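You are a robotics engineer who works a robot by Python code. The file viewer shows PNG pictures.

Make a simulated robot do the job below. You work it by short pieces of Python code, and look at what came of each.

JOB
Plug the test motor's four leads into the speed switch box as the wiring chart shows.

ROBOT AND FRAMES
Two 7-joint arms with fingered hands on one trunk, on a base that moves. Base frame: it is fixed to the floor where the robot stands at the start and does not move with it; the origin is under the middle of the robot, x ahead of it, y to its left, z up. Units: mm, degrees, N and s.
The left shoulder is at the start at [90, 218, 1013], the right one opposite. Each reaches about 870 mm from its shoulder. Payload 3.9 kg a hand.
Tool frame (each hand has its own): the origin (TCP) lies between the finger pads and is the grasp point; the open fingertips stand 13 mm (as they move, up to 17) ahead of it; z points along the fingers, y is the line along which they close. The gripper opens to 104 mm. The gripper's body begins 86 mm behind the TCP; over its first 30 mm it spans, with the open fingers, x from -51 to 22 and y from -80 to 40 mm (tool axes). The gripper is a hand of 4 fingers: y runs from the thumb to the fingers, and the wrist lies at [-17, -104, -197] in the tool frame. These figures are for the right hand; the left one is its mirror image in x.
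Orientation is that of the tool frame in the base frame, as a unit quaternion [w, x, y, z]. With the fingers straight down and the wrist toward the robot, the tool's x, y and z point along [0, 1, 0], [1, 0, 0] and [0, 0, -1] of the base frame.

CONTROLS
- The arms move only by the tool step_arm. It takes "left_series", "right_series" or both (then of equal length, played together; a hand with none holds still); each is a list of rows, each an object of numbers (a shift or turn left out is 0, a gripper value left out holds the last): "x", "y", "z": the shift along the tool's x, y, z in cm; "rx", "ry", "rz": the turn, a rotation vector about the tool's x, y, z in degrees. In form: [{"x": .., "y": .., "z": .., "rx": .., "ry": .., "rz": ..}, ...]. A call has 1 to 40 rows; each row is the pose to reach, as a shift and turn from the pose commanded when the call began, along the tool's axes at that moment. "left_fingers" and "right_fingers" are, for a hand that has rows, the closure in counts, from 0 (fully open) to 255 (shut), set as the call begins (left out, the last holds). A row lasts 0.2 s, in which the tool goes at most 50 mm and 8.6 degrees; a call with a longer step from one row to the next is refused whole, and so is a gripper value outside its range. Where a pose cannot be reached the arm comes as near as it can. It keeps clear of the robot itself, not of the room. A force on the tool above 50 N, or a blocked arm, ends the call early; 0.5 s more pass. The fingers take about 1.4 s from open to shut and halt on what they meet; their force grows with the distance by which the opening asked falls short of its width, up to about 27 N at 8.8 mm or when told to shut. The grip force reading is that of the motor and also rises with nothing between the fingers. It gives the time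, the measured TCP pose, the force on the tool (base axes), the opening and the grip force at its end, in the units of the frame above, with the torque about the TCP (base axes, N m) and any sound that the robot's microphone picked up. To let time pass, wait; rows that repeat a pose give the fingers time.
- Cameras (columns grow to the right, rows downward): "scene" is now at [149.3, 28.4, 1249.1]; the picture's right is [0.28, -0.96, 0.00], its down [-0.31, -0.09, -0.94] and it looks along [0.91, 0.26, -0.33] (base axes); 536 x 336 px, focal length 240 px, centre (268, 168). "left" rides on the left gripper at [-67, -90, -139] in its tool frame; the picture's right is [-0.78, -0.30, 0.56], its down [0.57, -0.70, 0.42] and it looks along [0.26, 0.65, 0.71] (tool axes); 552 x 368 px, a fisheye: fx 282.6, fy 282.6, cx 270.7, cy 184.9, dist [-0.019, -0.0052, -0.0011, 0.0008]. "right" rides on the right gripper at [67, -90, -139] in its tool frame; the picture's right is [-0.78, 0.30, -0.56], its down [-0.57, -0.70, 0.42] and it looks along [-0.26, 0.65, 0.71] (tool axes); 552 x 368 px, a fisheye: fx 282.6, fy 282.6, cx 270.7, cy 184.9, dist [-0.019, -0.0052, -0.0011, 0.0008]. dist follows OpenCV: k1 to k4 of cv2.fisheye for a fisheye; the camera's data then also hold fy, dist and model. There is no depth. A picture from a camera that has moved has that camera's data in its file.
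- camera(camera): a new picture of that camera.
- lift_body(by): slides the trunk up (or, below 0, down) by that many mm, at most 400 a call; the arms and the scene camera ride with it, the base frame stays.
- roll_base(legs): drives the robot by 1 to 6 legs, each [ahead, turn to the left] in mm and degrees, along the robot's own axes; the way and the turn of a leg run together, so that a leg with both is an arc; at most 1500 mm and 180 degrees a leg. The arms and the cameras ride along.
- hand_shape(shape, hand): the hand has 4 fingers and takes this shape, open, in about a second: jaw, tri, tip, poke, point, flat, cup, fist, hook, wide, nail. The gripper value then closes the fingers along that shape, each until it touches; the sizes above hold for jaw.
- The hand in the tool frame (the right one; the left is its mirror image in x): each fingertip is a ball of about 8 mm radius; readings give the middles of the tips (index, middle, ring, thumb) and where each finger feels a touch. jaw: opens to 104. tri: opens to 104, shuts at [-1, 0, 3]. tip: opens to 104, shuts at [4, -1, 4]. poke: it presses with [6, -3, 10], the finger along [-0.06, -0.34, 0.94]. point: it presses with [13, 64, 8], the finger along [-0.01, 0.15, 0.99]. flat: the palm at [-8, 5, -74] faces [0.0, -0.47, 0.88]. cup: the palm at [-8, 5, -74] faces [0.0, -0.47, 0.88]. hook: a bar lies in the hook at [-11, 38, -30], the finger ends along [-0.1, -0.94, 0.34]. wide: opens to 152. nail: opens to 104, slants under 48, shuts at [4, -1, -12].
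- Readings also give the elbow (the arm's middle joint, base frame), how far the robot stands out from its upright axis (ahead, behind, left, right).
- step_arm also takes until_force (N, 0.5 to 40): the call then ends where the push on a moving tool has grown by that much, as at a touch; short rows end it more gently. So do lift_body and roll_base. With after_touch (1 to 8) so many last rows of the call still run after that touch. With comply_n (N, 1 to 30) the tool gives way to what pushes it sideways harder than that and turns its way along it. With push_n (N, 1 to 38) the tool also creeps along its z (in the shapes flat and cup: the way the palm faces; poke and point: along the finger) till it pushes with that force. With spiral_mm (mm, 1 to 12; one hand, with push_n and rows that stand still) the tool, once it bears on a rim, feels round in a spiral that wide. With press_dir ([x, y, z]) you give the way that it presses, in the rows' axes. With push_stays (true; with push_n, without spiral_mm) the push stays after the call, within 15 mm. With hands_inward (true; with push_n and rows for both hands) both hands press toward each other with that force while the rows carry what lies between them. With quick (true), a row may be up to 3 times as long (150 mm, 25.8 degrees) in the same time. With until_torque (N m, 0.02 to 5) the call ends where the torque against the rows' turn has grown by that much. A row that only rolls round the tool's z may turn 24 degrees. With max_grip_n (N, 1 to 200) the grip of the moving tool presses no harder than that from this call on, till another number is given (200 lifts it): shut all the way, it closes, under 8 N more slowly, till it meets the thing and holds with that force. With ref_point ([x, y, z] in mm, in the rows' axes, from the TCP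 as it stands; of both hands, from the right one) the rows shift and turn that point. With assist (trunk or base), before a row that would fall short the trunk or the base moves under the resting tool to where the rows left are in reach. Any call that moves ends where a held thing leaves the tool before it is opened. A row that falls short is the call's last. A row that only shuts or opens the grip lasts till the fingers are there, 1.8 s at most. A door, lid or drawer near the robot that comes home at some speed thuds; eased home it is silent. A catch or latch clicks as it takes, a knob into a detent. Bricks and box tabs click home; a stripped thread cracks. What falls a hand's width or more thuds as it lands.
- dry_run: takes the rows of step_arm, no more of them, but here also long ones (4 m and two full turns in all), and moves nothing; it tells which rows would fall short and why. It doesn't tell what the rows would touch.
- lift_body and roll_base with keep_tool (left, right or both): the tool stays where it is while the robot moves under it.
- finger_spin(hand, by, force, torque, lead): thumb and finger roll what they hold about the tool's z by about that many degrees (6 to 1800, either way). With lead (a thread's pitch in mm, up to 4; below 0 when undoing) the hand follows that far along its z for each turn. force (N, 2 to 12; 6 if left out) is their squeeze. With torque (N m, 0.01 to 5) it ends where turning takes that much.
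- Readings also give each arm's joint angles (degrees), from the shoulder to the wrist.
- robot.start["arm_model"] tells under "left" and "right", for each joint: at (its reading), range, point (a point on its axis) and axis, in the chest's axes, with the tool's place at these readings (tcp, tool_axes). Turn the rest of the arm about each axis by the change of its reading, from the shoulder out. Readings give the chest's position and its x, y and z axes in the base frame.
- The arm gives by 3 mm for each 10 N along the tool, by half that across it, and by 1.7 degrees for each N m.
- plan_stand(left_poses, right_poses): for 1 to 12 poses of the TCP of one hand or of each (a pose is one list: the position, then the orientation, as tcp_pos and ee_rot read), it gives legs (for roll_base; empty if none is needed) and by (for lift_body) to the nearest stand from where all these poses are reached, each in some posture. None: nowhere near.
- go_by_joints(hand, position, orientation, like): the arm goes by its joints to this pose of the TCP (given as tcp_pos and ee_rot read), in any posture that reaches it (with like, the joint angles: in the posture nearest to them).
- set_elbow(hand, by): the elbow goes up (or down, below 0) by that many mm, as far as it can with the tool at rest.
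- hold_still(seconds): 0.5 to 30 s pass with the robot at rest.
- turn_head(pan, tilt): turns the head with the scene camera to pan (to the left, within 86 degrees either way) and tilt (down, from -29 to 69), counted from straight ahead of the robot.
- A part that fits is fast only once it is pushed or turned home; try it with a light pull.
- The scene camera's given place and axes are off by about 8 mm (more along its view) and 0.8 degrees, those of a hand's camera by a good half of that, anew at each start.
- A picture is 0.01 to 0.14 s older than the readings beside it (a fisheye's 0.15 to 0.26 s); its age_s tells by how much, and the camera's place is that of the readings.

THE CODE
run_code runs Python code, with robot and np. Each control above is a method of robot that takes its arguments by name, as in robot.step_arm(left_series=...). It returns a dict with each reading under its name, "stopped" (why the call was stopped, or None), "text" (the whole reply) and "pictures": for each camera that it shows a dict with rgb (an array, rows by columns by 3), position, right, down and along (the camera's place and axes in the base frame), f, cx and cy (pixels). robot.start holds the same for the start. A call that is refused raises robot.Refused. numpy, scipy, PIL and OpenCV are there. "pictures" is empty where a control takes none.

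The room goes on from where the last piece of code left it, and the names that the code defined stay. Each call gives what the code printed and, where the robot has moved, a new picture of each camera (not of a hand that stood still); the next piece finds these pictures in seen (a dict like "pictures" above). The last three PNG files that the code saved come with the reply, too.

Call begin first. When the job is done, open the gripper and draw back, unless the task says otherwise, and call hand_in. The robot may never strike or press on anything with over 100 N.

Request:
begin()

```text
The code runs in /workdir/runs/start0.
time_s: 0.0
left_tcp_pos: [510.8, 327.1, 1184.3]
left_ee_rot: [0.0, 0.707, 0.707, 0.0]
left_ft_force: [-0.1, -0.3, -0.5]
left_wrist_torque: [0.02, 0.0, 0.03]
left_finger_gap: 103.6
left_grip_force: 0.0
left_shape: jaw
left_fingertips: [[-12.1, 58.9, 2.2], [10.7, 59.4, 4.8], [34.5, 59.9, -0.5], [0.6, -60.1, 1.0]]
left_joint angles: [79.3, 76.4, -16.2, 99.0, 83.2, -115.2, 35.9]
left_elbow: [247.0, 451.1, 1085.2]
right_tcp_pos: [534.1, -113.2, 1207.2]
right_ee_rot: [0.0, 0.707, 0.707, 0.0]
right_ft_force: [0.7, -0.2, -1.0]
right_wrist_torque: [0.02, 0.04, -0.01]
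right_finger_gap: 103.5
right_grip_force: 0.1
right_shape: jaw
right_fingertips: [[12.0, 59.3, 2.8], [-11.9, 60.1, 3.6], [-34.7, 58.3, -0.1], [-0.1, -59.9, 0.5]]
right_joint angles: [111.4, 58.0, -47.5, 71.6, -100.3, 108.9, -143.8]
right_elbow: [299.1, -347.5, 1174.4]
trunk travel left (down, up): [-450.0, 490.0]
robot x, y, heading: [-0.2, -1.1, -0.3]
stands out: [611.0, 236.0, 529.0, 427.0]
chest position: [0.1, -0.1, 997.2]
chest axes: [[1.0, 0.0, -0.0002], [0.0, 1.0, -0.0001], [0.0002, 0.0001, 1.0]]
head pan, tilt: [16.0, 19.1]
at 0 s; pictures: scene, right, left
```

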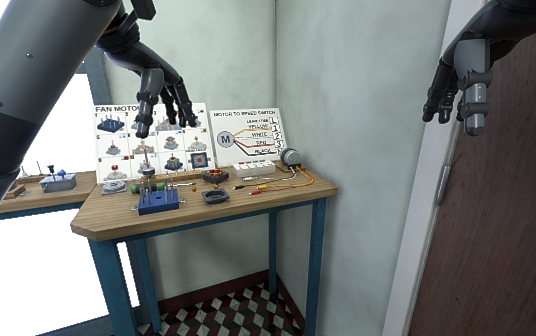

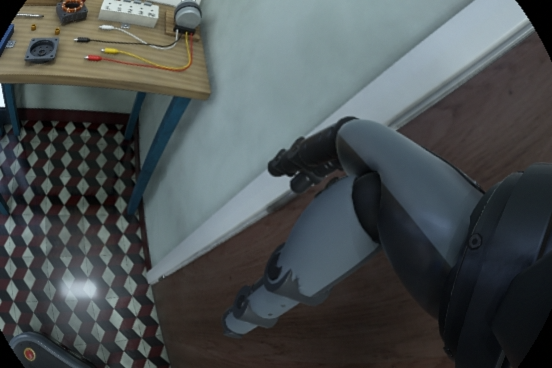

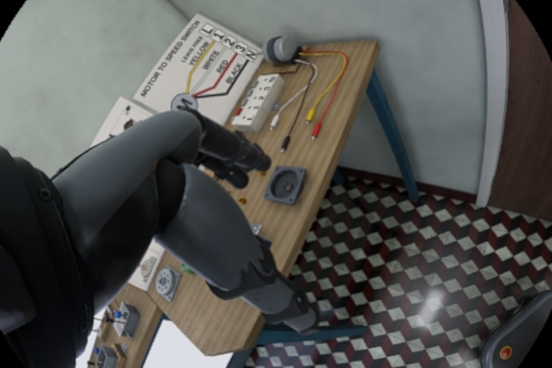

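```python
import numpy as np, cv2, json
from PIL import Image
s=robot.start
print(s.keys())
print(s['arm_model'])
for k,p in s['pictures'].items():
    print(k,{a:(b if a!='rgb' else b.shape) for a,b in p.items()})
def crop(p,x0,y0,x1,y1,sc,name):
    im=Image.fromarray(p['rgb'][y0:y1,x0:x1]).resize(((x1-x0)*sc,(y1-y0)*sc),Image.BICUBIC); im.save(name)
crop(s['pictures']['scene'],180,95,350,225,7,'a.png')
crop(s['pictures']['left'],130,0,400,220,5,'b.png')
crop(s['pictures']['right'],0,0,230,120,5,'c.png')
```

```text
dict_keys(['stopped', 'text', 'time_s', 'left_tcp_pos', 'left_ee_rot', 'left_ft_force', 'left_wrist_torque', 'left_finger_gap', 'left_grip_force', 'left_shape', 'left_fingertips', 'left_joint angles', 'left_elbow', 'right_tcp_pos', 'right_ee_rot', 'right_ft_force', 'right_wrist_torque', 'right_finger_gap', 'right_grip_force', 'right_shape', 'right_fingertips', 'right_joint angles', 'right_elbow', 'trunk travel left (down, up)', 'robot x, y, heading', 'stands out', 'chest position', 'chest axes', 'head pan, tilt', 'pictures', 'arm_model'])
{'left': {'at': [79.34, 76.36, -16.24, 98.99, 83.17, -115.17, 35.87], 'range': [[-66.0, 170.0], [-23.0, 147.0], [-147.0, 147.0], [2.0, 144.0], [-164.0, 164.0], [-115.0, 115.0], [-172.0, 172.0]], 'point': [[69.8, 153.5, 0.1], [90.0, 218.0, 16.1], [133.7, 291.6, 30.3], [248.0, 451.4, 87.7], [300.7, 416.6, 181.4], [405.9, 343.6, 384.2], [439.0, 343.6, 340.3]], 'axis': [[0.0001, -0.9553, -0.2956], [0.1848, -0.2905, 0.9389], [-0.5036, -0.8483, -0.1633], [0.7585, -0.3438, -0.5536], [-0.3297, 0.5303, -0.7811], [-0.4678, -0.8104, -0.3528], [-0.602, -0.0001, 0.7985]], 'slides': [False, False, False, False, False, False, False], 'tcp': [510.4, 326.8, 187.7], 'tool_axes': [[-0.0001, 1.0, 0.0], [1.0, 0.0001, 0.0002], [0.0002, 0.0, -1.0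]]}, 'right': {'at': [111.36, 58.03, -47.46, 71.55, -100.34, 108.87, -143.79], 'range': [[-66.0, 170.0], [-23.0, 147.0], [-147.0, 147.0], [2.0, 144.0], [-164.0, 164.0], [-115.0, 115.0], [-172.0, 172.0]], 'point': [[69.8, -153.6, 0.1], [88.9, -214.8, 26.8], [150.1, -262.0, 66.5], [298.7, -349.0, 176.9], [361.9, -310.7, 262.4], [429.0, -131.5, 407.0], [462.1, -131.4, 363.0]], 'axis': [[-0.0001, -0.9554, 0.2955], [0.3644, -0.2752, -0.8897], [0.7045, -0.5433, 0.4566], [-0.6803, -0.3336, 0.6526], [0.4148, 0.5589, 0.718], [-0.4723, 0.8068, -0.355], [0.6017, 0.0008, -0.7987]], 'slides': [False, False, False, False, False, False, False], 'tcp': [533.4, -114.5, 210.4], 'tool_axes': [[-0.0006, 1.0, 0.0005], [1.0, 0.0006, -0.0001], [-0.0001, 0.0005, -1.0]]}}
scene {'position': array([ 149.3,   28.4, 1249.1]), 'right': array([ 0.2753, -0.9614,  0.    ]), 'down': array([-0.3147, -0.0901, -0.9449]), 'along': array([ 0.9084,  0.2601, -0.3274]), 'f': 240.0, 'cx': 268.0, 'cy': 168.0, 'age_s': 0.021, 'rgb': (336, 536, 3)}
right {'position': array([ 444. ,  -46.5, 1346.8]), 'right': array([ 0.2969, -0.7754,  0.5573]), 'down': array([-0.701 , -0.5732, -0.4243]), 'along': array([ 0.6485, -0.2646, -0.7137]), 'f': 282.6, 'cx': 270.7, 'cy': 184.9, 'fy': 282.6, 'dist': array([-0.019 , -0.0052, -0.0011,  0.0008]), 'model': 'fisheye', 'age_s': 0.213, 'rgb': (368, 552, 3)}
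left {'position': array([ 420.8,  260.2, 1323.3]), 'right': array([-0.2974, -0.775 , -0.5577]), 'down': array([-0.7003,  0.5741, -0.4243]), 'along': array([ 0.649 ,  0.2643, -0.7135]), 'f': 282.6, 'cx': 270.7, 'cy': 184.9, 'fy': 282.6, 'dist': array([-0.019 , -0.0052, -0.0011,  0.0008]), 'model': 'fisheye', 'age_s': 0.219, 'rgb': (368, 552, 3)}
at 0 s; pictures: a.png, b.png, c.png
```

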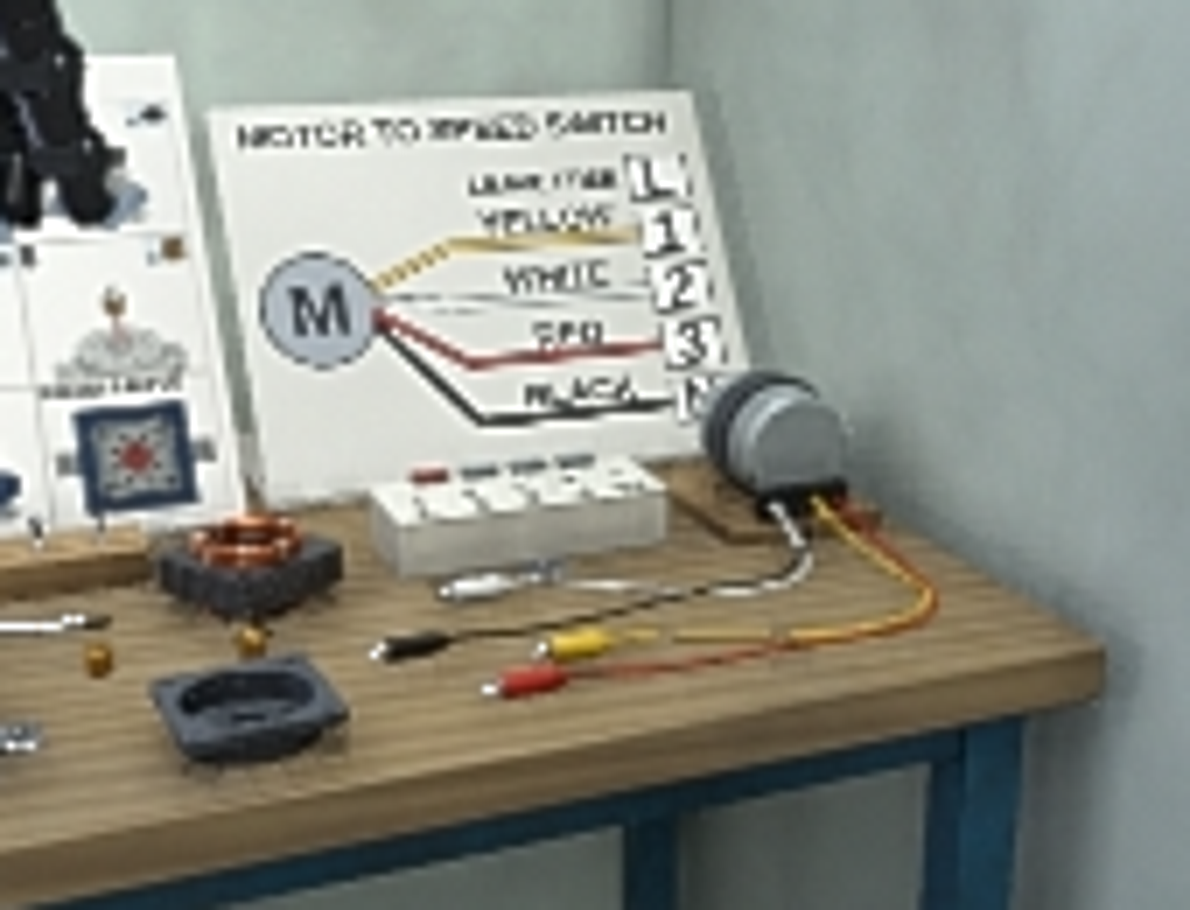

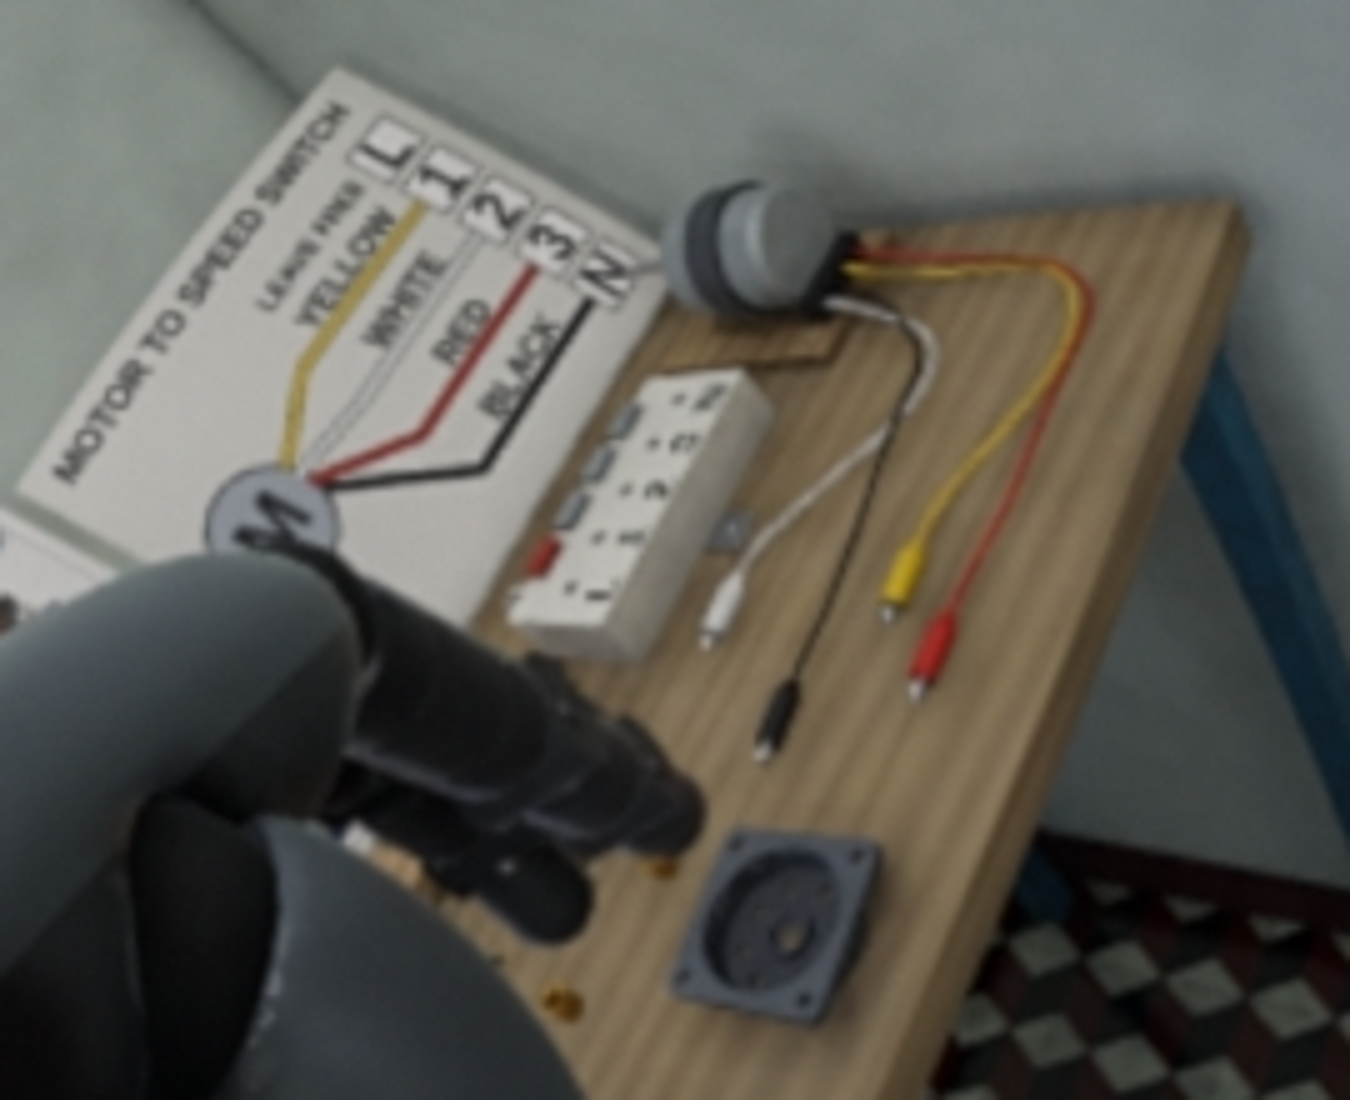

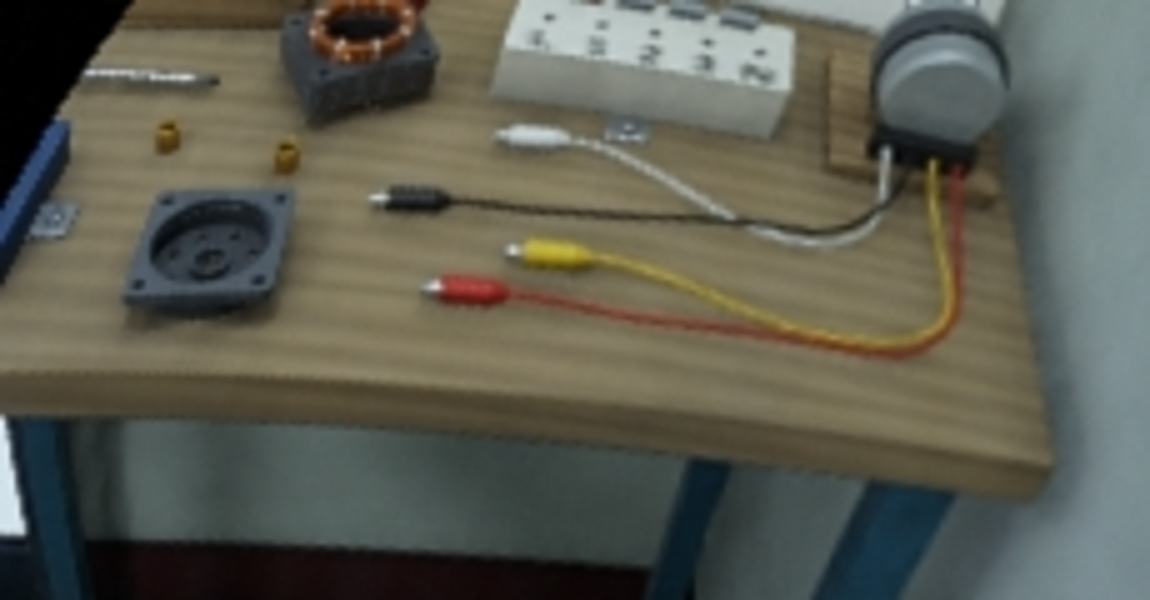

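```python
from scipy.spatial.transform import Rotation as Rot
np.set_printoptions(precision=1,suppress=True,linewidth=160)
def ray(p,u,v):
    x=(u-p['cx'])/p['f']; y=(v-p['cy'])/p.get('fy',p['f'])
    if p.get('model')=='fisheye':
        td=np.hypot(x,y); k=p['dist']; t=td
        for i in range(20):
            t=td/(1+k[0]*t**2+k[1]*t**4+k[2]*t**6+k[3]*t**8)
        d=np.array([x/max(td,1e-9)*np.sin(t),y/max(td,1e-9)*np.sin(t),np.cos(t)])
    else:
        d=np.array([x,y,1.]); d/=np.linalg.norm(d)
    return np.array(p['position'],float), d[0]*np.array(p['right'])+d[1]*np.array(p['down'])+d[2]*np.array(p['along'])
def proj(p,X):
    d=np.array(X,float)-p['position']; c=np.array([d@p['right'],d@p['down'],d@p['along']])
    if p.get('model')=='fisheye':
        r=np.hypot(c[0],c[1]); t=np.arctan2(r,c[2]); k=p['dist']
        td=t*(1+k[0]*t**2+k[1]*t**4+k[2]*t**6+k[3]*t**8)
        return np.array([p['cx']+p['f']*td*c[0]/max(r,1e-9),p['cy']+p['fy']*td*c[1]/max(r,1e-9)])
    return np.array([p['cx']+p['f']*c[0]/c[2],p['cy']+p['f']*c[1]/c[2]])
def tri(rays):
    A=np.zeros((3,3));b=np.zeros(3)
    for o,d in rays:
        d=d/np.linalg.norm(d); M=np.eye(3)-np.outer(d,d);A+=M;b+=M@o
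    X=np.linalg.solve(A,b)
    return X,[round(float(np.linalg.norm(np.cross(X-o,d/np.linalg.norm(d)))),1) for o,d in rays]
def onz(p,u,v,z):
    o,d=ray(p,u,v); return o+d*(z-o[2])/d[2]
P=s['pictures']
def c2(x,y,x0,y0,sc): return (x0+(x+.5)/sc-.5,y0+(y+.5)/sc-.5)
pts={'redtip':((490,690),(917,690),(430,288)),'yeltip':((542,652),(889,612),(512,251)),'blktip':((378,654),(765,752),(378,200)),'whttip':((445,592),(708,640),(503,135)),
'corner':((1103,648),(1232,203),(1052,460)),'N':((620,470),(680,399),(759,52)),'L':((400,497),(571,588),(549,18))}
for k,(a,b,c) in pts.items():
    print(k,tri([ray(P['scene'],*c2(*a,180,95,7)),ray(P['left'],*c2(*b,130,0,5)),ray(P['right'],*c2(*c,0,0,5))]),tri([ray(P['left'],*c2(*b,130,0,5)),ray(P['right'],*c2(*c,0,0,5))]))
```

```text
redtip (array([813.9, 285.8, 921. ]), [6.1, 5.4, 5.4]) (array([807.9, 285.8, 929.1]), [3.8, 3.8])
yeltip (array([857.8, 276.2, 923.1]), [7.2, 5.8, 6.1]) (array([850.7, 276.7, 931.8]), [4.0, 4.0])
blktip (array([836.4, 351.9, 922. ]), [6.5, 6.1, 5.7]) (array([829.7, 350.8, 930.6]), [4.3, 4.3])
whttip (array([917.6, 349.8, 922.9]), [6.7, 5.9, 5.5]) (array([910.8, 349.6, 930.2]), [4.2, 4.2])
corner (array([964. ,  16.2, 912. ]), [8.9, 4.2, 7.8]) (array([951.9,  22.5, 923.8]), [2.0, 2.0])
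N (array([1046.5,  293.3,  956.3]), [9.2, 6.1, 6.5]) (array([1038.1,  295.3,  963. ]), [3.8, 3.8])
L (array([975.8, 392.5, 953.2]), [3.8, 6.6, 3.3]) (array([968. , 388.3, 960.9]), [4.3, 4.3])
at 0 s; pictures: none, as the robot has not moved
```

```python
for uv in [(338,187),(260,203),(180,216),(95,230),(72,222),(305,166)]:
    print(uv,onz(P['scene'],*uv,915))
for uv in [(376,41),(345,130),(300,225),(245,347),(205,355)]:
    print('L',uv,onz(P['left'],*uv,920))
print('floor', onz(P['right'],148,283,0),onz(P['right'],139,130,0),onz(P['right'],20,120,0),onz(P['right'],178,366,0))
r=robot.turn_head(pan=-30,tilt=45); a=robot.camera(camera='scene')['pictures']['scene']
r=robot.turn_head(pan=70,tilt=45); b=robot.camera(camera='scene')['pictures']['scene']
r=robot.turn_head(pan=20,tilt=55); c=robot.camera(camera='scene')['pictures']['scene']
Image.fromarray(np.vstack([a['rgb'],b['rgb'],c['rgb']])).save('a.png')
print(r['text'])
```

```text
(338, 187) [949.9   5.6 915. ]
(260, 203) [762.2 228.8 915. ]
(180, 216) [631.  413.1 915. ]
(95, 230) [516.8 572.  915. ]
(72, 222) [528.4 662.6 915. ]
(305, 166) [1146.3  146.2  915. ]
L (376, 41) [957.6  21.6 920. ]
L (345, 130) [787.4 227.4 920. ]
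L (300, 225) [671.3 388.7 920. ]
L (245, 347) [516.6 571.4 920. ]
L (205, 355) [529.7 674.3 920. ]
floor [ 711.8 -174.5    0. ] [1401.3  333.     0. ] [958.  935.8   0. ] [ 413.6 -473.2    0. ]
time_s: 5.3
left_tcp_pos: [510.8, 327.1, 1184.3]
left_ee_rot: [0.0, 0.707, 0.707, 0.0]
left_ft_force: [0.1, 0.1, -0.1]
left_wrist_torque: [0.0, 0.02, 0.02]
left_finger_gap: 103.6
left_grip_force: 0.1
left_shape: jaw
left_fingertips: [[-12.1, 58.9, 2.2], [10.7, 59.4, 4.8], [34.5, 59.9, -0.5], [0.6, -60.1, 1.0]]
left_joint angles: [79.3, 76.4, -16.2, 99.0, 83.2, -115.2, 35.9]
left_elbow: [247.0, 451.1, 1085.2]
right_tcp_pos: [534.1, -113.3, 1207.2]
right_ee_rot: [0.0, 0.707, 0.707, 0.0]
right_ft_force: [-0.4, -0.2, -0.8]
right_wrist_torque: [0.03, 0.01, 0.01]
right_finger_gap: 103.5
right_grip_force: 0.0
right_shape: jaw
right_fingertips: [[12.0, 59.3, 2.8], [-11.9, 60.1, 3.6], [-34.7, 58.3, -0.1], [-0.1, -59.9, 0.5]]
right_joint angles: [111.4, 58.0, -47.5, 71.6, -100.3, 108.9, -143.8]
right_elbow: [299.1, -347.5, 1174.4]
trunk travel left (down, up): [-450.0, 490.0]
robot x, y, heading: [-0.2, -1.1, -0.3]
stands out: [611.0, 236.0, 529.0, 427.0]
chest position: [0.1, -0.1, 997.2]
chest axes: [[1.0, 0.0, -0.0002], [0.0, 1.0, -0.0001], [0.0002, 0.0001, 1.0]]
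head pan, tilt: [20.0, 54.9]
at 5 s; pictures: scene, a.png
```

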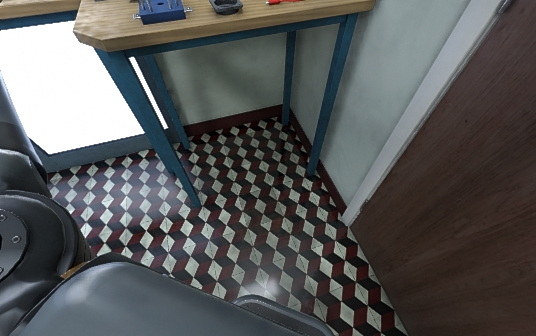

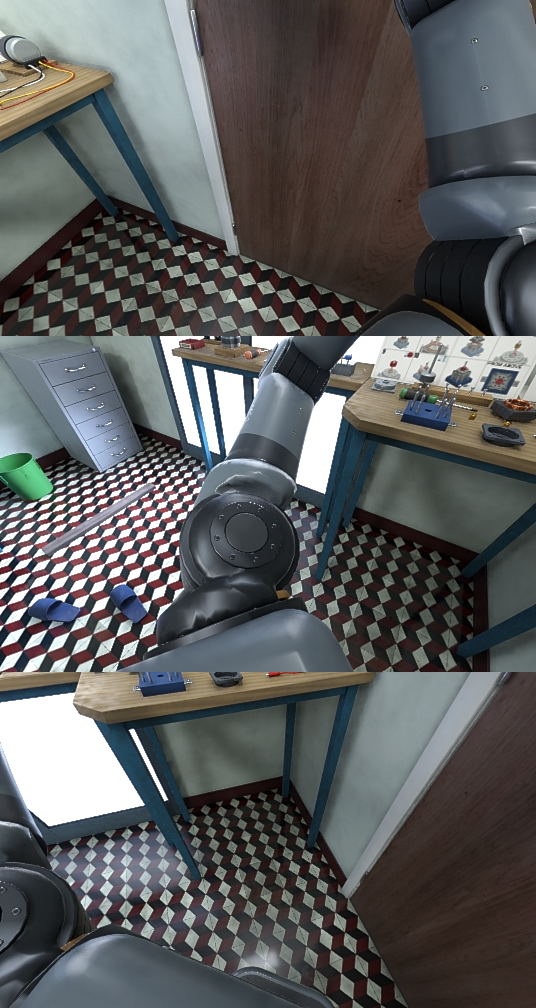

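```python
TH=np.radians(39.0)
U=np.array([np.cos(TH),np.sin(TH),0]);V=np.array([-np.sin(TH),np.cos(TH),0]);Z=np.array([0,0,1.])
B=np.stack([U,V,Z],1)  # bench->base
def tob(X): return B.T@np.array(X,float)
def frb(X): return B@np.array(X,float)
def q2R(q): return Rot.from_quat([q[1],q[2],q[3],q[0]]).as_matrix()
def R2q(R):
    q=Rot.from_matrix(R).as_quat(); return [float(q[3]),float(q[0]),float(q[1]),float(q[2])]
r=robot.lift_body(by=180); print(r['stopped'])
r=robot.roll_base(legs=[[0,39.3]]); print(r['text'])
r=robot.turn_head(pan=-14,tilt=15)
ims=[]
for sh in ['tip','nail','tri']:
    r=robot.hand_shape(shape=sh,hand='right'); print(sh,r['right_fingertips'],r['right_finger_gap'])
    for c in [190,255]:
        r=robot.step_arm(right_series=[{}]*5,right_fingers=c); print(c,r['right_fingertips'],r['right_finger_gap'],r['right_grip_force'])
        if c==190:
            ims.append(np.hstack([np.pad(robot.camera(camera='scene')['pictures']['scene']['rgb'],((0,32),(0,0),(0,0))),robot.camera(camera='right')['pictures']['right']['rgb']]))
Image.fromarray(np.vstack(ims)).save('a.png')
print(r['text'])
```

```text
None
time_s: 10.5
left_tcp_pos: [188.6, 576.1, 1364.9]
left_ee_rot: [0.0, 0.427, 0.904, 0.001]
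left_ft_force: [1.1, 0.5, -0.1]
left_wrist_torque: [-0.06, 0.03, -0.01]
left_finger_gap: 103.6
left_grip_force: 0.1
left_shape: jaw
left_fingertips: [[-12.1, 58.9, 2.2], [10.7, 59.4, 4.8], [34.5, 59.9, -0.5], [0.6, -60.1, 1.0]]
left_joint angles: [79.3, 76.2, -16.1, 98.9, 83.0, -115.3, 35.8]
left_elbow: [-95.7, 507.3, 1266.9]
right_tcp_pos: [485.3, 249.5, 1386.9]
right_ee_rot: [-0.002, 0.427, 0.904, -0.001]
right_ft_force: [0.5, 0.4, -0.5]
right_wrist_torque: [0.01, -0.01, -0.04]
right_finger_gap: 103.5
right_grip_force: 0.1
right_shape: jaw
right_fingertips: [[12.0, 59.3, 2.8], [-11.9, 60.1, 3.6], [-34.5, 60.3, 0.1], [-0.1, -59.9, 0.5]]
right_joint angles: [111.2, 58.1, -47.2, 71.7, -100.4, 109.0, -143.7]
right_elbow: [455.4, -81.9, 1352.8]
trunk travel left (down, up): [-630.0, 310.0]
robot x, y, heading: [1.3, 2.9, 39.3]
stands out: [611.0, 239.0, 528.0, 428.0]
chest position: [0.2, -0.6, 1177.4]
chest axes: [[0.773, 0.6344, -0.0003], [-0.6344, 0.773, 0.0009], [0.0008, -0.0005, 1.0]]
head pan, tilt: [20.0, 54.9]
tip [[11.4, 57.8, 2.7], [-10.9, -3.7, -44.4], [-30.1, -7.0, -51.8], [-0.1, -59.9, 0.5]] 98.3
190 [[9.5, 19.1, 4.4], [-10.6, -3.2, -46.2], [-29.9, -6.4, -54.6], [-0.1, -22.0, 2.6]] 28.1 0.0
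255 [[5.9, -12.2, -3.1], [-11.2, -1.3, -50.2], [-29.6, -6.7, -61.9], [-5.1, 4.0, -2.8]] 0.0 27.4
nail [[11.5, 51.7, 4.8], [-11.1, -2.8, -45.7], [-29.0, -7.7, -54.9], [-1.5, -53.2, 3.0]] 95.1
190 [[9.7, 20.2, -12.1], [-11.1, -2.8, -45.7], [-29.4, -6.9, -54.2], [0.4, -21.4, -13.3]] 26.3 0.1
255 [[6.4, 0.8, -13.2], [-10.6, -2.8, -52.1], [-29.8, -5.3, -60.8], [-1.9, -5.0, -14.9]] 0.0 27.4
tri [[11.5, 54.9, 4.8], [-11.8, 54.7, 4.9], [-29.4, -6.4, -54.0], [-0.2, -56.8, 2.2]] 94.0
190 [[8.9, 21.2, 4.3], [-11.3, 21.2, 4.3], [-29.4, -6.4, -54.0], [-0.1, -22.5, 3.3]] 26.6 0.0
255 [[7.3, 3.4, 3.5], [-11.4, 0.0, 2.0], [-30.0, -7.1, -61.8], [-0.5, -3.1, 0.3]] 0.0 26.5
time_s: 30.6
left_tcp_pos: [187.8, 577.2, 1364.2]
left_ee_rot: [0.0, 0.427, 0.904, 0.001]
left_ft_force: [-0.1, 1.4, -0.5]
left_mean force: [-0.13, 0.06, -0.15]
left_wrist_torque: [0.0, -0.02, -0.01]
left_finger_gap: 103.6
left_grip_force: 0.0
left_shape: jaw
left_fingertips: [[-12.1, 58.9, 2.2], [10.7, 59.4, 4.8], [34.5, 59.9, -0.5], [0.6, -60.1, 1.0]]
left_joint angles: [79.3, 76.2, -16.1, 98.9, 83.0, -115.3, 35.8]
left_elbow: [-95.7, 507.3, 1266.9]
right_tcp_pos: [485.8, 250.3, 1386.7]
right_ee_rot: [0.0, 0.427, 0.904, 0.0]
right_ft_force: [-0.2, -0.7, 0.3]
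right_mean force: [-0.04, 0.23, -0.1]
right_wrist_torque: [-0.02, -0.01, -0.02]
right_finger_gap: 0.0
right_grip_force: 26.5
right_shape: tri
right_fingertips: [[7.3, 3.4, 3.5], [-11.4, 0.0, 2.0], [-30.0, -7.1, -61.8], [-0.5, -3.1, 0.3]]
right_joint angles: [111.2, 58.0, -47.3, 71.7, -100.4, 109.0, -143.7]
right_elbow: [455.4, -81.9, 1352.8]
right joints allow a turn about the tool's z of: [80.0, -30.0]
trunk travel left (down, up): [-630.0, 310.0]
robot x, y, heading: [1.3, 2.9, 39.3]
stands out: [588.0, 239.0, 529.0, 427.0]
chest position: [-0.6, 0.1, 1177.4]
chest axes: [[0.7731, 0.6343, -0.0002], [-0.6343, 0.7731, -0.0001], [0.0001, 0.0002, 1.0]]
head pan, tilt: [-13.9, 15.1]
at 31 s; pictures: scene, right, left, a.png
```

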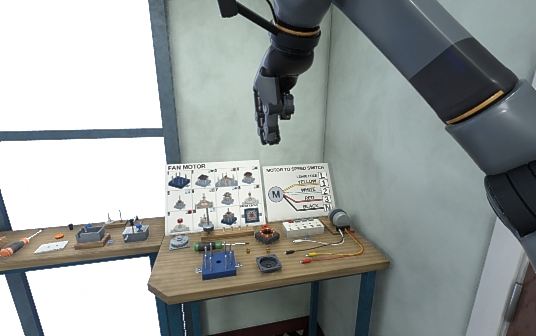

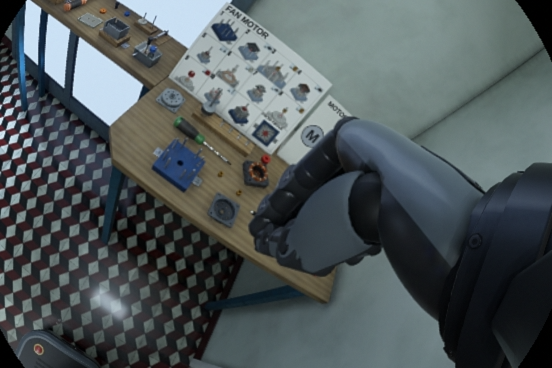

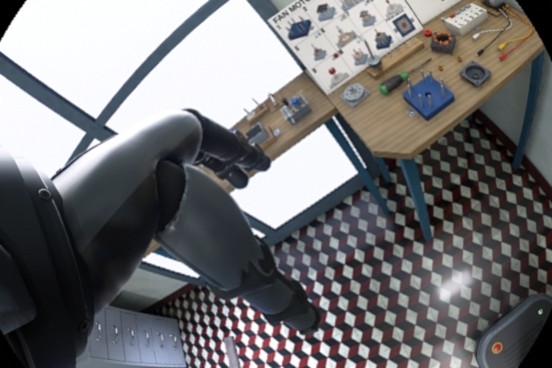

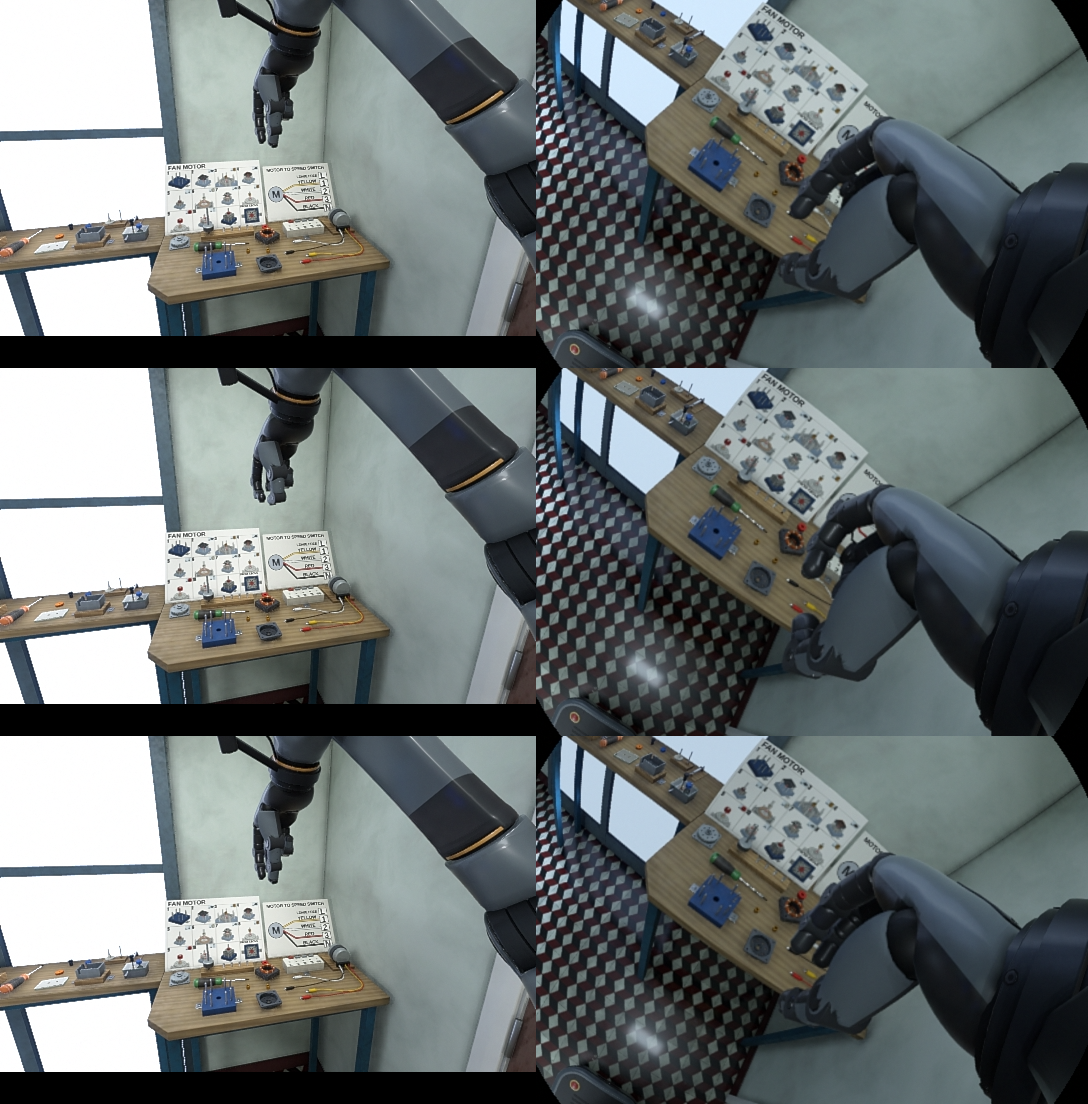

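```python
from scipy.optimize import least_squares
AM=s['arm_model']
def fk(h,q):
    m=AM[h]; R=np.eye(3); t=np.zeros(3); pts=[]
    for i in range(7):
        a=np.array(m['axis'][i]);a=a/np.linalg.norm(a); p=np.array(m['point'][i])
        pts.append(R@p+t)
        Ri=Rot.from_rotvec(a*np.radians(q[i]-m['at'][i])).as_matrix()
        t=t+R@(p-Ri@p); R=R@Ri
    return R@np.array(m['tcp'])+t, R@np.array(m['tool_axes']).T, pts
def ik(h,pc,Rc,q0,w=0.02):
    rg=np.array(AM[h]['range']); mid=rg.mean(1); half=(rg[:,1]-rg[:,0])/2
    def f(q):
        p,R,_=fk(h,q); return np.r_[p-pc,Rot.from_matrix(R@Rc.T).as_rotvec()*300,3*((q-mid)/half)**3]
    o=least_squares(f,np.clip(q0,rg[:,0]+1,rg[:,1]-1),bounds=(rg[:,0],rg[:,1]),max_nfev=60)
    return o.x,np.linalg.norm(o.fun[:6]),np.min(np.minimum(o.x-rg[:,0],rg[:,1]-o.x))
R0=np.array([[0,1,0],[1,0,0],[0,0,-1.]]).T  # tool axes in bench frame, fingers down
def Rx(a):return Rot.from_euler('x',a,degrees=True).as_matrix()
def Ry(a):return Rot.from_euler('y',a,degrees=True).as_matrix()
def Rz(a):return Rot.from_euler('z',a,degrees=True).as_matrix()
def Rpick(t,yaw=0): return Rz(yaw)@Rx(t)@R0
def Rins(t,yaw=0): return Rz(yaw)@Rx(t-90)@R0
print(Rpick(35).round(2).tolist(),Rins(35).round(2).tolist())
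qr=np.array(r['right_joint angles'])
for (bu,bv,cz) in [(300,0,1177),(350,0,1250),(300,-100,1177),(350,-100,1300),(400,0,1100)]:
    c=np.array([bu,bv,cz]); print('stand',c)
    for nm,p,R in [('pick',[840,-320,930],Rpick(35,15)),('ins0',[997,-400,980],Rins(35,0)),('ins30',[997,-400,980],Rins(35,30)),('ins60',[997,-400,980],Rins(35,60)),('ins90',[997,-400,980],Rins(35,90))]:
        out=[]
        for q0 in [qr,np.array([40,20,0,70,60,-60,20.])]:
            q,e,m=ik('right',np.array(p)-c,R,q0); out.append((q.round().astype(int).tolist(),round(e,1),round(m),(fk('right',q)[2][3]+c).round().astype(int).tolist()))
        print(' ',nm,*out)
```

```text
[[0.0, 1.0, 0.0], [0.82, 0.0, 0.57], [0.57, 0.0, -0.82]] [[0.0, 1.0, 0.0], [0.57, 0.0, -0.82], [-0.82, 0.0, -0.57]]
stand [ 300    0 1177]
  pick ([6, 62, 1, 95, -90, 65, -172], np.float64(67.1), 0, [425, -477, 1045]) ([5, 64, 0, 105, 97, -63, 8], np.float64(0.0), 39, [420, -481, 1053])
  ins0 ([100, 59, -114, 76, -131, 65, -143], np.float64(0.0), 29, [622, -372, 1279]) ([36, 18, -8, 77, -31, -76, -7], np.float64(0.0), 39, [576, -284, 974])
  ins30 ([99, 77, -112, 92, -144, 39, -154], np.float64(0.0), 18, [559, -437, 1284]) ([31, 63, -38, 99, 11, -55, 4], np.float64(0.0), 45, [512, -459, 1075])
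  ins60 ([109, 82, -130, 89, -152, -1, -158], np.float64(0.0), 12, [533, -446, 1305]) ([21, 69, -23, 102, 49, -32, -43], np.float64(0.0), 42, [469, -481, 1082])
  ins90 ([99, 78, -125, 69, -162, -42, -162], np.float64(0.0), 2, [553, -443, 1280]) ([25, 52, 2, 84, 92, -64, -111], np.float64(0.0), 51, [506, -440, 1035])
stand [ 350    0 1250]
  pick ([-5, 67, -4, 102, -90, 51, -172], np.float64(81.6), 0, [429, -489, 1133]) ([-7, 58, 3, 109, 92, -60, 2], np.float64(0.0), 35, [419, -469, 1095])
  ins0 ([95, 61, -116, 86, -140, 68, -131], np.float64(0.0), 24, [669, -386, 1329]) ([24, 30, -22, 87, -23, -78, 7], np.float64(0.0), 37, [570, -345, 1029])
  ins30 ([81, 81, -100, 102, -160, 45, -145], np.float64(0.0), 4, [591, -462, 1313]) ([14, 55, -29, 103, -2, -52, 4], np.float64(0.0), 41, [508, -449, 1088])
  ins60 ([71, 91, -92, 97, -159, 5, -167], np.float64(0.0), 5, [542, -487, 1307]) ([6, 67, -21, 106, 36, -23, -35], np.float64(0.0), 38, [471, -484, 1131])
  ins90 ([84, 85, -113, 78, -163, -37, -171], np.float64(0.0), 1, [574, -470, 1319]) ([11, 47, 7, 91, 91, -61, -116], np.float64(0.0), 53, [502, -434, 1066])
stand [ 300 -100 1177]
  pick ([12, 59, -9, 98, -90, 59, -172], np.float64(20.6), 0, [447, -566, 1036]) ([10, 64, -12, 116, 86, -54, 25], np.float64(0.0), 28, [437, -579, 1055])
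  ins0 ([104, 47, -115, 74, -126, 73, -138], np.float64(0.0), 32, [650, -415, 1284]) ([40, 14, -19, 76, -32, -85, 1], np.float64(0.1), 30, [590, -355, 980])
  ins30 ([104, 65, -114, 94, -143, 50, -146], np.float64(0.0), 21, [600, -492, 1297]) ([34, 47, -37, 101, 2, -68, 1], np.float64(0.0), 43, [546, -504, 1025])
  ins60 ([105, 77, -119, 97, -149, 14, -160], np.float64(0.0), 12, [554, -535, 1299]) ([25, 58, -28, 107, 30, -41, -29], np.float64(0.0), 37, [497, -552, 1046])
  ins90 ([105, 76, -126, 83, -160, -27, -162], np.float64(0.0), 4, [559, -531, 1298]) ([24, 53, -9, 97, 84, -52, -95], np.float64(0.0), 47, [503, -540, 1031])
stand [ 350 -100 1300]
  pick ([5, 68, -28, 101, -90, 35, -172], np.float64(45.0), 0, [466, -585, 1182]) ([-3, 56, -15, 115, 77, -46, 14], np.float64(0.0), 29, [434, -558, 1129])
  ins0 ([94, 42, -119, 78, -134, 74, -122], np.float64(0.0), 28, [714, -408, 1354]) ([25, 14, -25, 78, -38, -79, 12], np.float64(0.0), 36, [574, -368, 1054])
  ins30 ([91, 60, -116, 99, -161, 57, -127], np.float64(0.0), 3, [671, -489, 1363]) ([14, 33, -30, 98, -19, -57, 0], np.float64(0.0), 46, [519, -465, 1065])
  ins60 ([48, 78, -67, 102, -164, 21, -172], np.float64(0.1), 0, [565, -580, 1281]) ([11, 56, -34, 104, 7, -28, -15], np.float64(0.0), 40, [494, -550, 1133])
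  ins90 ([76, 79, -103, 86, -164, -22, -172], np.float64(9.4), 0, [597, -562, 1341]) ([10, 48, -9, 100, 84, -44, -106], np.float64(0.0), 44, [494, -532, 1111])
stand [ 400    0 1100]
  pick ([-5, 51, 27, 109, -90, 86, -172], np.float64(38.9), 0, [476, -456, 927]) ([-18, 65, 29, 125, 103, -69, 15], np.float64(0.0), 19, [431, -491, 994])
  ins0 ([108, 81, -108, 105, -134, 79, -147], np.float64(0.0), 25, [638, -440, 1235]) ([51, 77, -55, 116, 22, -94, 31], np.float64(0.0), 21, [626, -475, 1088])
  ins30 ([90, 102, -90, 116, -136, 49, -170], np.float64(0.0), 2, [547, -489, 1204]) ([13, 75, -16, 125, 20, -66, 2], np.float64(0.1), 19, [539, -497, 1027])
  ins60 ([-14, 136, -1, 108, -146, -3, -151], np.float64(0.0), 11, [527, -428, 1297]) ([-6, 76, 8, 124, 56, -40, -41], np.float64(0.0), 20, [482, -505, 1031])
  ins90 ([127, 94, -147, 87, -164, -43, -162], np.float64(38.0), 0, [568, -470, 1242]) ([6, 61, 19, 108, 99, -66, -98], np.float64(0.0), 36, [520, -479, 972])
at 31 s; pictures: none, as the robot has not moved
```

```python
last=r
def upd(r):
    global last
    if 'right_tcp_pos' in r: last=r
    return r
def pose(h,r=None):
    r=r or last
    return tob(r[h+'_tcp_pos']), B.T@q2R(r[h+'_ee_rot'])
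def chest(r=None):
    r=r or last
    return tob(r['chest position']), B.T@np.array(r['chest axes']).T
def ikb(h,p,R,q0=None):
    c,C=chest(); q0=np.array(last[h+'_joint angles']) if q0 is None else np.array(q0,float)
    q,e,m=ik(h,C.T@(np.array(p)-c),C.T@R,q0)
    return q,e,m,c+C@fk(h,q)[2][3]
def st(h='right',r=None):
    r=r or last; p,R=pose(h,r)
    print(h,'t',r['time_s'],'stop',r['stopped'],'p',p,'F',tob(r.get(h+'_mean force',r[h+'_ft_force'])),'gap',r[h+'_finger_gap'],'grip',r[h+'_grip_force'],'q',np.round(r[h+'_joint angles']),'elb',tob(r[h+'_elbow']).round())
    for k in r:
        if 'touch' in k or 'sound' in k or 'felt' in k: print('   ',k,r[k])
def gj(h,p,R,like=None):
    kw={} if like is None else {'like':[float(x) for x in like]}
    r=upd(robot.go_by_joints(hand=h,position=[float(x) for x in frb(p)],orientation=R2q(B@R),**kw)); CMD[h]=(np.array(p,float),R.copy()); return r
CMD={}
upd(robot.hand_shape(shape='tip',hand='right'))
p=[500,-200,1230];R=Rpick(25,15)
q,e,m,el=ikb('right',p,R,[10,40,0,90,90,-70,0]);print(q,e,m,el)
r=gj('right',p,R,q); st(); print(r['text'])
```

```text
[ 47.1  91.9  -8.9 120.5 111.6 -72.9  43.5] 0.01068204546462674 23.525556932459153 [ 166.9 -494.9 1233.8]
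right t 37.2 stop None p [ 500.3 -200.4 1230.2] F [-0.5 -0.2  0.1] gap 96.8 grip 0.0 q [ 54.  98. -19. 121. 117. -68.  41.] elb [ 150. -494. 1264.]
time_s: 37.2
left_tcp_pos: [188.0, 577.4, 1363.9]
left_ee_rot: [0.0, 0.427, 0.904, 0.001]
left_ft_force: [-0.1, 0.4, -1.1]
left_wrist_torque: [-0.03, 0.02, 0.0]
left_finger_gap: 103.6
left_grip_force: 0.2
left_shape: jaw
left_fingertips: [[-12.1, 58.9, 2.2], [10.7, 59.4, 4.8], [34.5, 59.9, -0.5], [0.6, -60.1, 1.0]]
left_joint angles: [78.6, 76.4, -15.8, 99.4, 83.1, -115.0, 36.0]
left_elbow: [-96.4, 505.9, 1265.4]
right_tcp_pos: [514.9, 159.1, 1230.2]
right_ee_rot: [-0.206, 0.302, 0.928, 0.067]
right_ft_force: [-0.3, -0.5, 0.1]
right_wrist_torque: [0.02, -0.01, 0.01]
right_finger_gap: 96.8
right_grip_force: 0.0
right_shape: tip
right_fingertips: [[11.6, 58.6, 2.7], [-11.5, -4.1, -45.3], [-29.2, -7.3, -54.1], [0.5, -59.7, 1.0]]
right_joint angles: [54.0, 98.4, -18.6, 121.0, 116.6, -67.5, 41.3]
right_elbow: [426.9, -289.4, 1263.5]
trunk travel left (down, up): [-630.0, 310.0]
robot x, y, heading: [1.3, 2.9, 39.3]
stands out: [588.0, 239.0, 530.0, 566.0]
chest position: [0.2, 0.5, 1180.5]
chest axes: [[0.7731, 0.6343, -0.0003], [-0.6343, 0.7731, -0.0001], [0.0002, 0.0003, 1.0]]
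head pan, tilt: [-13.9, 15.1]
at 38 s; pictures: scene, right
```

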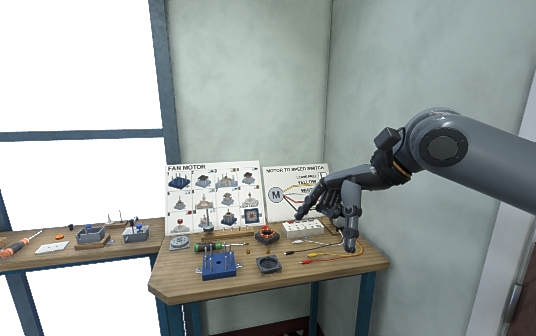

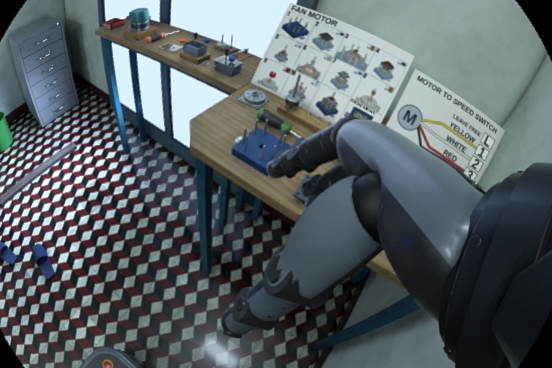

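```python
r=upd(robot.set_elbow(hand='right',by=-120)); st(); print(r['stands out'])
r=upd(robot.roll_base(legs=[[0,11],[320,0],[0,-11.3]])); st(); print(r['stands out'],r['robot x, y, heading'],tob(r['chest position']))
r=upd(robot.turn_head(pan=-25,tilt=35))
CMD={}
```

```text
right t 41.1 stop None p [ 499.9 -200.5 1230.1] F [-0.3  0.3 -0.4] gap 96.8 grip 0.0 q [ 43.  68.   4. 121.  95. -93.  48.] elb [ 233. -469. 1142.]
[588.0, 239.0, 530.0, 551.0]
right t 45.7 stop None p [ 804.7 -142.9 1230.3] F [ 0.4  0.3 -0.2] gap 96.8 grip 0.0 q [ 43.  68.   4. 121.  96. -93.  48.] elb [ 534. -410. 1145.]
[588.0, 243.0, 530.0, 551.0] [200.0, 240.5, 38.7] [ 308.5   61.7 1178.2]
at 48 s; pictures: scene, right, left
```

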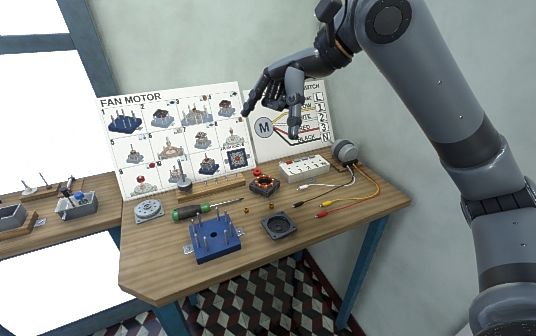

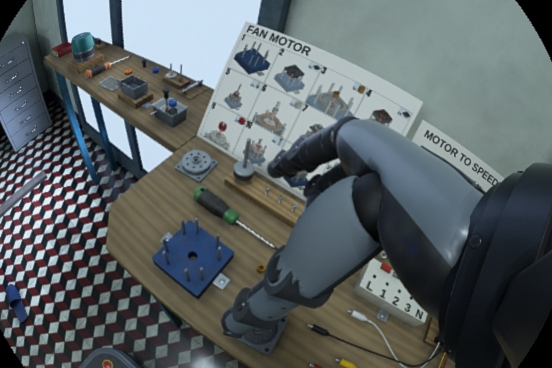

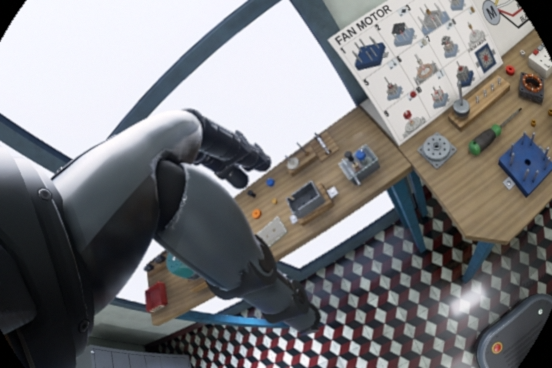

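```python
def rows_to(h,wps,step=35,astep=7,p0R0=None):
    p0,Ra=p0R0 or CMD.get(h) or pose(h)
    rows=[];pa,Rp=p0,Ra;ps=[]
    for p,R in wps:
        p=np.array(p,float); rv=Rot.from_matrix(R@Rp.T).as_rotvec()
        n=max(1,int(np.ceil(max(np.linalg.norm(p-pa)/step,np.degrees(np.linalg.norm(rv))/astep)-1e-6)))
        for i in range(1,n+1):
            pi=pa+(p-pa)*i/n; Ri=Rot.from_rotvec(rv*i/n).as_matrix()@Rp
            d=Ra.T@(pi-p0)/10; w=np.degrees(Rot.from_matrix(Ra.T@Ri).as_rotvec())
            rows.append(dict(x=float(d[0]),y=float(d[1]),z=float(d[2]),rx=float(w[0]),ry=float(w[1]),rz=float(w[2]))); ps.append((pi,Ri))
        pa,Rp=p,R
    return rows,ps
def mv(h,p,R=None,step=35,astep=7,fingers=None,hold=0,via=[],**kw):
    if R is None: R=(CMD.get(h) or pose(h))[1]
    rows,ps=rows_to(h,list(via)+[(p,R)],step,astep)
    rows+= [rows[-1]]*hold
    assert len(rows)<=40,len(rows)
    a={h+'_series':rows}
    if fingers is not None: a[h+'_fingers']=int(fingers)
    r=upd(robot.step_arm(**a,**kw))
    pm,Rm=pose(h)
    if r['stopped'] or any(k in kw for k in('push_n','comply_n')) or np.linalg.norm(pm-p)>4: CMD.pop(h,None)
    else: CMD[h]=(np.array(p,float),R.copy())
    if r['stopped']: print('STOPPED',r['stopped'])
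    return r
def dry(h,p,R,via=[]):
    rows,ps=rows_to(h,list(via)+[(p,R)]); return robot.dry_run(**{h+'_series':rows})['text']
def benchpic(p):
    p=dict(p)
    for k in('position','right','down','along'): p[k]=tob(p[k])
    return p
def snap(c):
    p=benchpic(robot.camera(camera=c)['pictures'][c]); p['cam']=c
    if c!='scene': p['tcp']=pose(c)
    return p
def save(p,name,box=None,sc=2,marks=[],grid=0):
    im=p['rgb']; x0,y0,x1,y1=box or (0,0,im.shape[1],im.shape[0])
    x0=max(0,int(x0));y0=max(0,int(y0));x1=min(im.shape[1],int(x1));y1=min(im.shape[0],int(y1))
    a=cv2.resize(np.ascontiguousarray(im[y0:y1,x0:x1]),None,fx=sc,fy=sc,interpolation=cv2.INTER_CUBIC)
    for m in marks:
        uv=proj(p,m) if len(m)==3 else m
        c=(int(round((uv[0]-x0+.5)*sc-.5)),int(round((uv[1]-y0+.5)*sc-.5))); cv2.drawMarker(a,c,(0,255,0),cv2.MARKER_CROSS,10,1)
    if grid:
        for x in range((x0//grid+1)*grid,x1,grid):
            X=int((x-x0+.5)*sc); cv2.line(a,(X,0),(X,8),(255,255,0),1); cv2.putText(a,str(x),(X-12,20),0,0.4,(255,255,0),1)
        for y in range((y0//grid+1)*grid,y1,grid):
            Y=int((y-y0+.5)*sc); cv2.line(a,(0,Y),(8,Y),(255,255,0),1); cv2.putText(a,str(y),(10,Y+4),0,0.4,(255,255,0),1)
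    if name: Image.fromarray(a).save(name)
    return a
R=Rx(-15)@R0
print(dry('right',[880,-400,1110],R))
mv('right',[880,-400,1110],R,fingers=170,hold=2); st()
V1=snap('right'); save(V1,'a.png',sc=3)
```

```text
every row is in reach
right fingertips at the last pose, as now bent (base frame): [[973.0, 288.0, 1104.0], [931.0, 241.0, 1157.0], [939.0, 227.0, 1170.0], [889.0, 205.0, 1109.0]]
right t 52.9 stop None p [ 877.9 -401.  1109.5] F [ 0.1 -0.4  0.2] gap 33.9 grip 0.1 q [ 24.  80.  -3. 110.  62. -83.  20.] elb [ 464. -442. 1154.]
at 53 s; pictures: scene, right, a.png
```

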